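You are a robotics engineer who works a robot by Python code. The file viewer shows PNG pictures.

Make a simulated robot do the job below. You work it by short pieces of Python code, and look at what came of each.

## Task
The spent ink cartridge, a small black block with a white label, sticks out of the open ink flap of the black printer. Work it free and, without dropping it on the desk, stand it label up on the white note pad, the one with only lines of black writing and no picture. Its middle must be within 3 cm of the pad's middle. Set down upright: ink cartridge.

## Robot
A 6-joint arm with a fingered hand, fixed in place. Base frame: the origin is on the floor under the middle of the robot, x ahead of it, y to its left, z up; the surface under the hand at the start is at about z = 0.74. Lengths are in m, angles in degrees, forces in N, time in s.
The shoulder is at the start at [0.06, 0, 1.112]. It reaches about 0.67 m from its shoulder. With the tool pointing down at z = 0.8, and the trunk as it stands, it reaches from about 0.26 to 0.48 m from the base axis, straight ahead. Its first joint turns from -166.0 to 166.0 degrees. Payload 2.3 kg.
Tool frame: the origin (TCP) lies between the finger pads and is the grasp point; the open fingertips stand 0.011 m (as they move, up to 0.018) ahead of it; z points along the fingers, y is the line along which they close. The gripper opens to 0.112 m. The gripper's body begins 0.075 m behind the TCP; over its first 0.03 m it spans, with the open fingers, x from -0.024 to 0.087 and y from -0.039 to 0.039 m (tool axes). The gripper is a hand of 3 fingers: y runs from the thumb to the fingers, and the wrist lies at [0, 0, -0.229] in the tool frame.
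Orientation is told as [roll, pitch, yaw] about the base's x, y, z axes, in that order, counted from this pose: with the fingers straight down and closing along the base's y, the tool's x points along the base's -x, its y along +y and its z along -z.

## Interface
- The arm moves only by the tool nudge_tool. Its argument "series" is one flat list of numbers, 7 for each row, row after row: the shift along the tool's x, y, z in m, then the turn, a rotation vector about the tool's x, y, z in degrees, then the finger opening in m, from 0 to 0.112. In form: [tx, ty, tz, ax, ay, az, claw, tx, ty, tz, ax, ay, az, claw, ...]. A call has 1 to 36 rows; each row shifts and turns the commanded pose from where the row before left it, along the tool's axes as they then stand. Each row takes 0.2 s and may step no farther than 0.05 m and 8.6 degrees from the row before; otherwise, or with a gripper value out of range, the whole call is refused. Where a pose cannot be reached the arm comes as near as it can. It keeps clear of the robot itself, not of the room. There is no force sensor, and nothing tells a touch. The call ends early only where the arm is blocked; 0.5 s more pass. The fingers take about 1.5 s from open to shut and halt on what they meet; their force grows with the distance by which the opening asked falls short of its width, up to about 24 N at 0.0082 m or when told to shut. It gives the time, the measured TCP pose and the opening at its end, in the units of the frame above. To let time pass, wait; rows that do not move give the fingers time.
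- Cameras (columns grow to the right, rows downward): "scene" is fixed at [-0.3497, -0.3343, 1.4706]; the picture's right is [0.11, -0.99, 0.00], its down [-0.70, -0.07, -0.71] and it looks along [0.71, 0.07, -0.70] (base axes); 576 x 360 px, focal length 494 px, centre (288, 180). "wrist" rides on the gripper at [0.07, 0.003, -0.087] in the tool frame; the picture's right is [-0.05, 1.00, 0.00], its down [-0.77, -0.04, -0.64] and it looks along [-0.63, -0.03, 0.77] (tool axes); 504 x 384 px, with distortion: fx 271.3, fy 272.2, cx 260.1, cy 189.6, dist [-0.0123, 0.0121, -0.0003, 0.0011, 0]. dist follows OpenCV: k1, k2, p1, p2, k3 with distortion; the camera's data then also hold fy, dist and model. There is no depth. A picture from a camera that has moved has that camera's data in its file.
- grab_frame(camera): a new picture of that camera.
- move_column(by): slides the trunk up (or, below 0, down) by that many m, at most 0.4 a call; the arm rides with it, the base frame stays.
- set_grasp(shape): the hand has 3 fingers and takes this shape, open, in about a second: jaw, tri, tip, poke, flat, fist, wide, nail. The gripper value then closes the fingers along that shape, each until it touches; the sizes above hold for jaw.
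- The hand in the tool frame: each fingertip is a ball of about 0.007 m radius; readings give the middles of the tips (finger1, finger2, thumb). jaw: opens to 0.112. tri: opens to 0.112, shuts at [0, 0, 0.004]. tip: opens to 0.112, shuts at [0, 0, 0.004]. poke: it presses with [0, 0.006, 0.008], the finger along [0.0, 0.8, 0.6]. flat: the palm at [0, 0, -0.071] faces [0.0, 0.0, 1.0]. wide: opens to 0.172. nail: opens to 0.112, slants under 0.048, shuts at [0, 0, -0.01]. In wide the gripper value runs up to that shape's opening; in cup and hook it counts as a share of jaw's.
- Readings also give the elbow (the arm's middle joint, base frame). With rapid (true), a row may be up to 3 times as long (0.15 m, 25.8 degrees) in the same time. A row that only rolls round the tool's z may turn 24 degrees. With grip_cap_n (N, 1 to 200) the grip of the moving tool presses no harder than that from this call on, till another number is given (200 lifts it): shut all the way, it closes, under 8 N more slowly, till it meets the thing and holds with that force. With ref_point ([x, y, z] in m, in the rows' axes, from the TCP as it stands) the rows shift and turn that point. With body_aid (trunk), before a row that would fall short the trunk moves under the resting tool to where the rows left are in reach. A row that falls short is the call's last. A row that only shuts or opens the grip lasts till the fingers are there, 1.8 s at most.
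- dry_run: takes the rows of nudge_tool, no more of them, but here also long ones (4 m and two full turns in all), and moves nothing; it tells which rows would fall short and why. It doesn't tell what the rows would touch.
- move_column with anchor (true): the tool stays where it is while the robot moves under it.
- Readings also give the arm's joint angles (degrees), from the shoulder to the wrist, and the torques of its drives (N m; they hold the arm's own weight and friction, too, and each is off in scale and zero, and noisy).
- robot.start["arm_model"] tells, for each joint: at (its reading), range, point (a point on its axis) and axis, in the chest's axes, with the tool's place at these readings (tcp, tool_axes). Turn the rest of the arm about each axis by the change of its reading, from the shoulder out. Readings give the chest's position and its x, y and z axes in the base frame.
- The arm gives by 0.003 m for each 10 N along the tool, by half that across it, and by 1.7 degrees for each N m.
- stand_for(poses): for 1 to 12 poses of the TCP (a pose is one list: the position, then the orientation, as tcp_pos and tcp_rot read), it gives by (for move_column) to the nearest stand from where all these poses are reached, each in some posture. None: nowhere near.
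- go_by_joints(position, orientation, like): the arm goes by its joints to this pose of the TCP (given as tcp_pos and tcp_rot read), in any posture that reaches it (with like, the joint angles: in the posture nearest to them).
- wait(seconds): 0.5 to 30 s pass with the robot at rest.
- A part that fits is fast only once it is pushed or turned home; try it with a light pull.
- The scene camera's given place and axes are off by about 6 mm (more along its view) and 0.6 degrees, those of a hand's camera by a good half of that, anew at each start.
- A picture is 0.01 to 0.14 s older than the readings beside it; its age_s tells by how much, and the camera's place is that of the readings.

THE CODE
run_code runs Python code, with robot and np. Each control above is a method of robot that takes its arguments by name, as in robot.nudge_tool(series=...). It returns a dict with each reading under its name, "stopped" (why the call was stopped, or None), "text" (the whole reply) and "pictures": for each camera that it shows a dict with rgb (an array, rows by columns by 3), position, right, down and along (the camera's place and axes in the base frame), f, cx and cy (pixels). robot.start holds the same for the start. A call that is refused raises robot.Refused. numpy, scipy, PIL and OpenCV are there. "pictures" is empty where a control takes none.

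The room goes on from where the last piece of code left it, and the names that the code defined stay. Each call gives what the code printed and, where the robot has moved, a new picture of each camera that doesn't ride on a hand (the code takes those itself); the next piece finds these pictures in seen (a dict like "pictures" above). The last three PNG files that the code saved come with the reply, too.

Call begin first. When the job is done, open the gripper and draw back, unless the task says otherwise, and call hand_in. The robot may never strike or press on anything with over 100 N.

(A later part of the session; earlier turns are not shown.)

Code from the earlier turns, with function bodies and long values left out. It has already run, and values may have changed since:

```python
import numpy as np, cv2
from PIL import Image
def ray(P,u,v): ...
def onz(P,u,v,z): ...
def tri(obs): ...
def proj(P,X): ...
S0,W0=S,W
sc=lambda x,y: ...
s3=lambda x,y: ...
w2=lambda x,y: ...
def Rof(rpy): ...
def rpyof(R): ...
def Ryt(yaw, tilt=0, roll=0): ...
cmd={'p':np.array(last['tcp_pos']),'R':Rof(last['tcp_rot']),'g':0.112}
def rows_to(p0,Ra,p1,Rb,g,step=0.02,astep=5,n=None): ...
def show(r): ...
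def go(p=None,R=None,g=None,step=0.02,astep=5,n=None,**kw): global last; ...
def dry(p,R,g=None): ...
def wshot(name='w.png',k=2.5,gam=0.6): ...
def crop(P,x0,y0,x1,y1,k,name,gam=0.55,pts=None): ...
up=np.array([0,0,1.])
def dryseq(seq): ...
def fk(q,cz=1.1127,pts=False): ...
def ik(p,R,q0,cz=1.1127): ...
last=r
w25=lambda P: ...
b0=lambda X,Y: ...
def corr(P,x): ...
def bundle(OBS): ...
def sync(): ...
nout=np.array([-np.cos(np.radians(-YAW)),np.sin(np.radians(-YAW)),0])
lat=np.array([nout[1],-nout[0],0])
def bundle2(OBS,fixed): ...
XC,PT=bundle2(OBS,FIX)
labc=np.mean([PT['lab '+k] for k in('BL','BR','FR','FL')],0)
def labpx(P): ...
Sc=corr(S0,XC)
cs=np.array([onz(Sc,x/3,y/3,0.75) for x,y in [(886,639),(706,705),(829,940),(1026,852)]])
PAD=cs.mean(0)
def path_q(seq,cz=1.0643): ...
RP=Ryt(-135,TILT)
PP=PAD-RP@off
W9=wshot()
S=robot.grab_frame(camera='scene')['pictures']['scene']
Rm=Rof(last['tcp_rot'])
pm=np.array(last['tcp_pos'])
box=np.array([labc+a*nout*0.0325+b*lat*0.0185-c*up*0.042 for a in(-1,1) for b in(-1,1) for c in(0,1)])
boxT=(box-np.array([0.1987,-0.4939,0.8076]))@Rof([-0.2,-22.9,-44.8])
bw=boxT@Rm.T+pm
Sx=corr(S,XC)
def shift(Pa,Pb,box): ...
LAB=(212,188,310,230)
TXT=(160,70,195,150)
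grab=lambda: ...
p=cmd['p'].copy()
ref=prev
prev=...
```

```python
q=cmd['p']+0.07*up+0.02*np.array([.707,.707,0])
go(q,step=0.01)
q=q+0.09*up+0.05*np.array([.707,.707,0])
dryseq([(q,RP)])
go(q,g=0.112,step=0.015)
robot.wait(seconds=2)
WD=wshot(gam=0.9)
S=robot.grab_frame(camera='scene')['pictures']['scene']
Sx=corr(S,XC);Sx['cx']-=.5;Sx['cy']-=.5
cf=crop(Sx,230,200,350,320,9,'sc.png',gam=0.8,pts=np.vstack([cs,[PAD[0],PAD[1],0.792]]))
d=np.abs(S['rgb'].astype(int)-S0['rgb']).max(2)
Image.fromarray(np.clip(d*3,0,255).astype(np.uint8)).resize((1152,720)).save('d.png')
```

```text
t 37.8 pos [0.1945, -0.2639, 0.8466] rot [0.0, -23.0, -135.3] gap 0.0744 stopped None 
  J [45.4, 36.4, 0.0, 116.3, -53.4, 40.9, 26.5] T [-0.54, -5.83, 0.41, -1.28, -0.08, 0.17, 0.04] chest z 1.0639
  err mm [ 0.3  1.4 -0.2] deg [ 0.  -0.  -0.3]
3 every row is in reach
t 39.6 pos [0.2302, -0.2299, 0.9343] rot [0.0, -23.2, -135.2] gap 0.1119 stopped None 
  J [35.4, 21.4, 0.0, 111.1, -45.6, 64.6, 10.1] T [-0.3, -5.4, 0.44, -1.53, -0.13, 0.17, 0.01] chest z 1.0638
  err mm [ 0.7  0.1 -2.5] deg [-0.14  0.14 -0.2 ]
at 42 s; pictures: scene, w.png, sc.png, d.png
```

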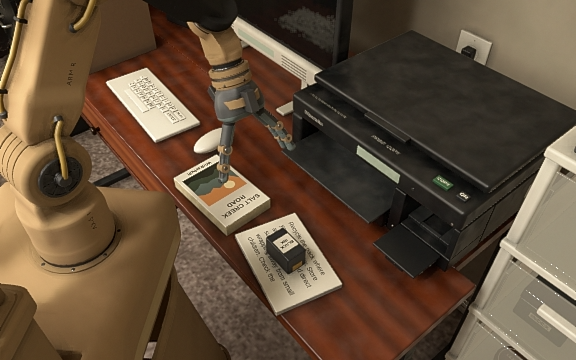

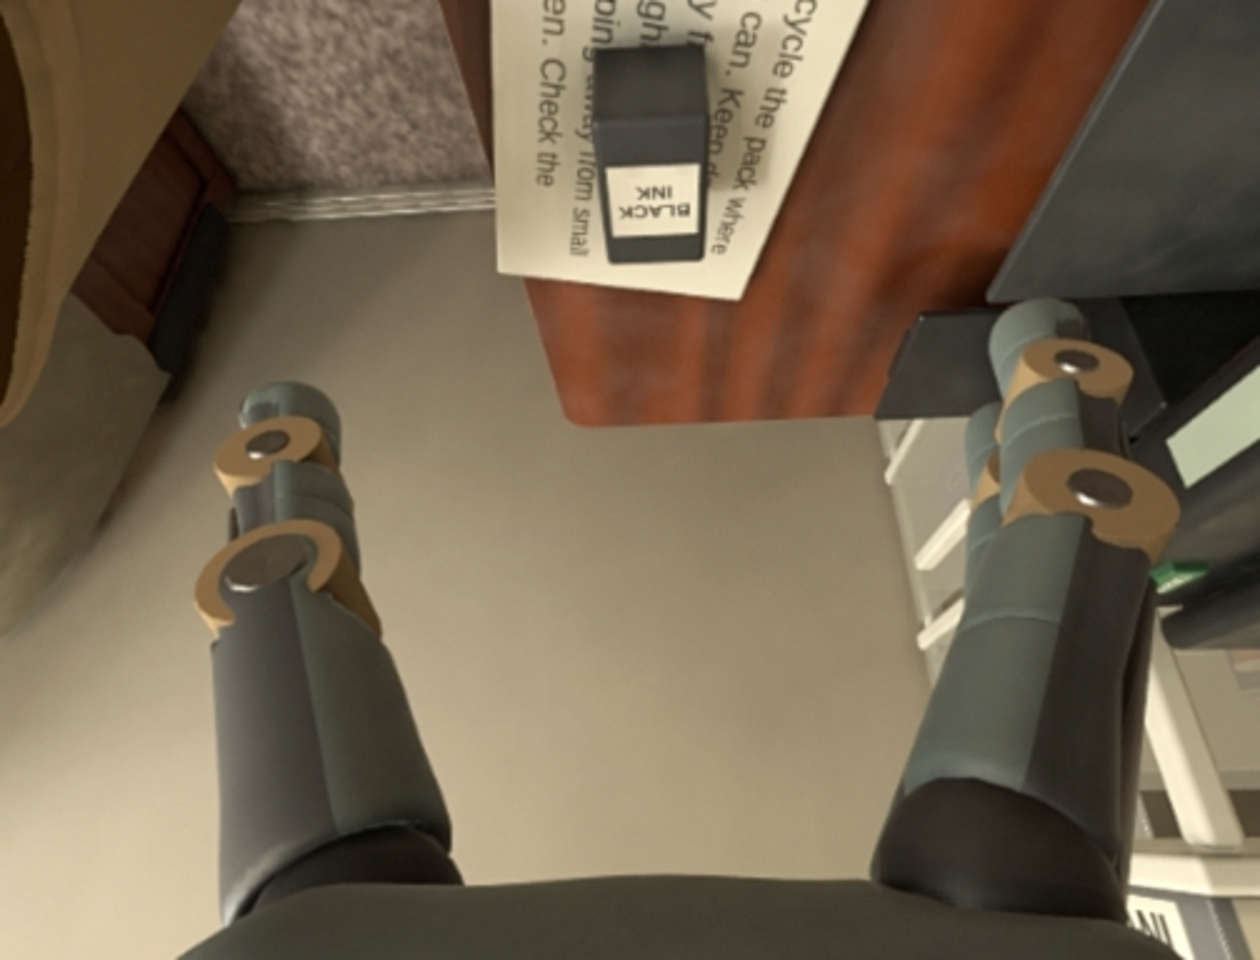

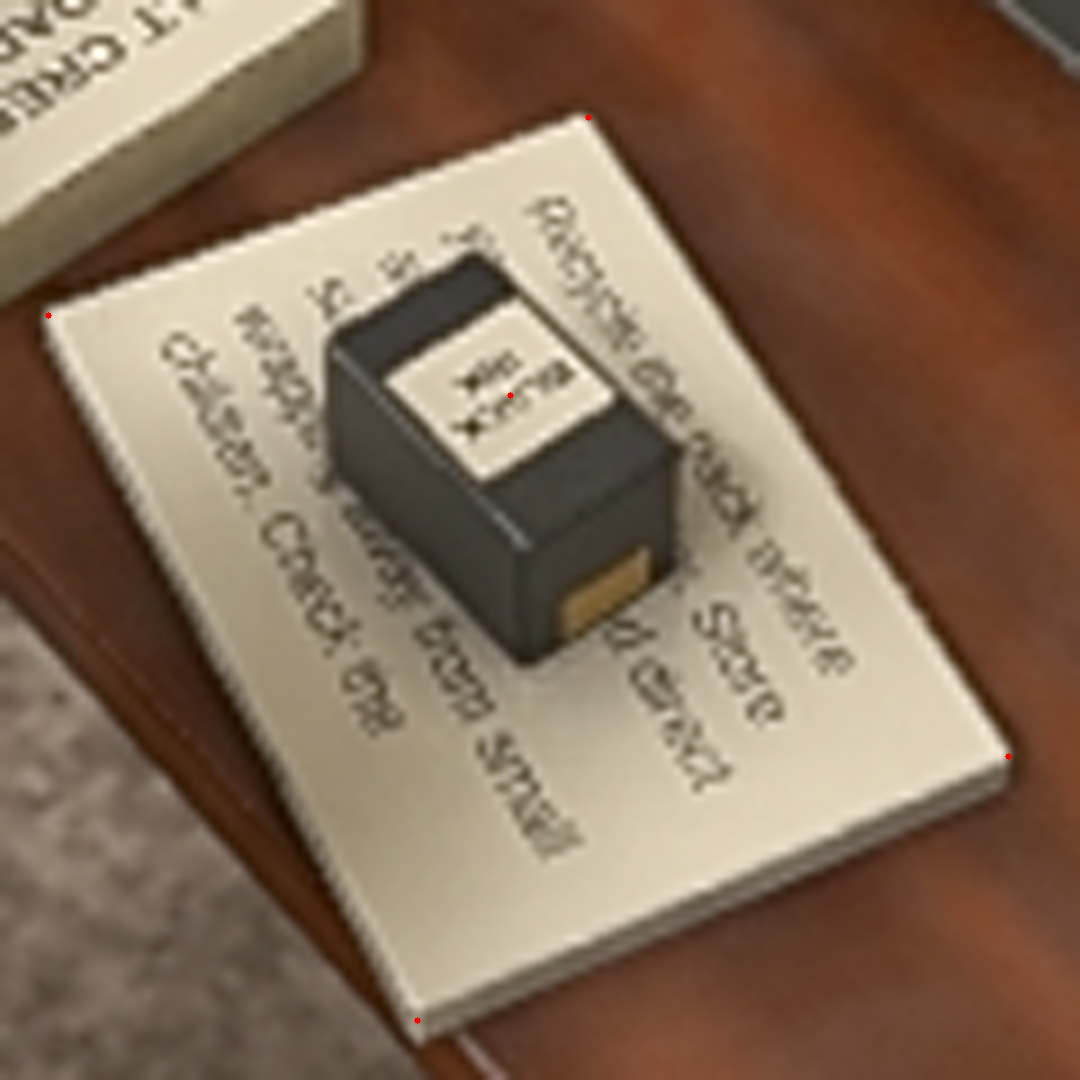

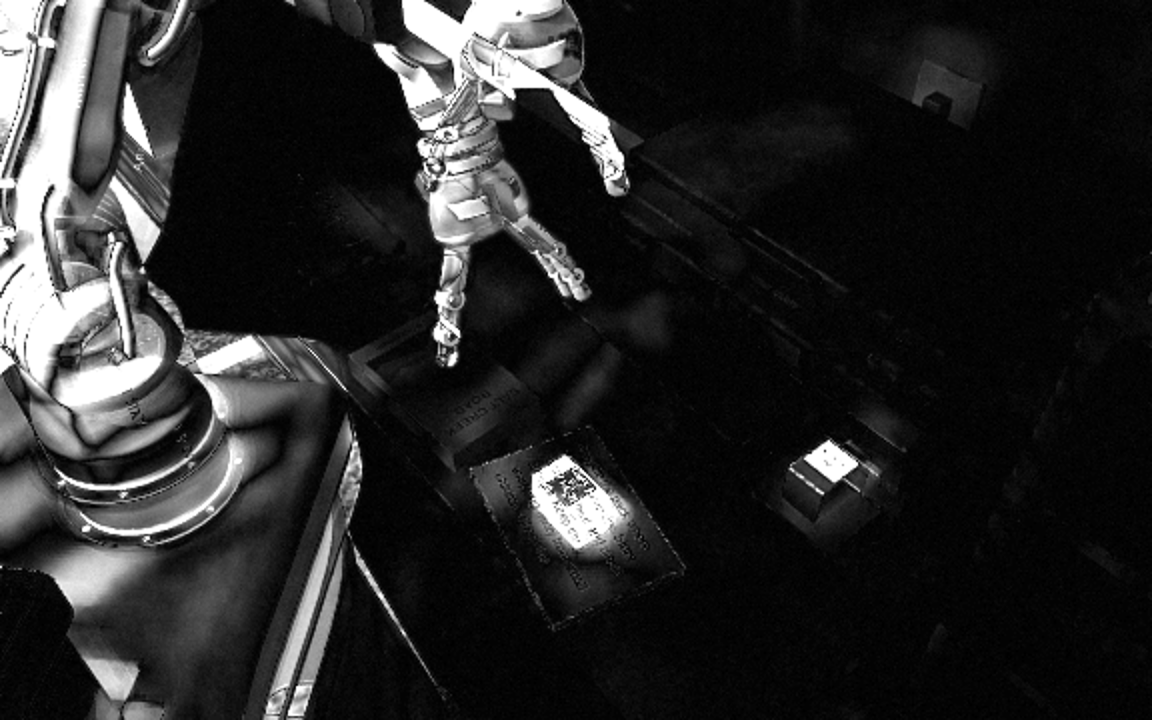

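```python
Wc=corr(WD,XC);wd=w25(Wc)
pts=[tri([wd(*a),cf(*b)]) for a,b in [((699,164),(516,298)),((605,167),(386,381)),((613,237),(484,481)),((698,233),(616,394))]]
print(pts);c=np.mean([p for p,e in pts],0);print(c,'offset mm',np.linalg.norm((c-PAD)[:2])*1000)
```

```text
[(array([ 0.1989, -0.2831,  0.7937]), [0.0008, 0.0008]), (array([ 0.1762, -0.2603,  0.793 ]), [0.0005, 0.0005]), (array([ 0.1543, -0.2817,  0.7938]), [0.0006, 0.0006]), (array([ 0.1774, -0.3046,  0.794 ]), [0.0008, 0.0008])]
[ 0.1767 -0.2824  0.7936] offset mm 1.5644503083895132
at 42 s; pictures: none, as the robot has not moved
```

Request:
hand_in()

```text
Handed in.
```

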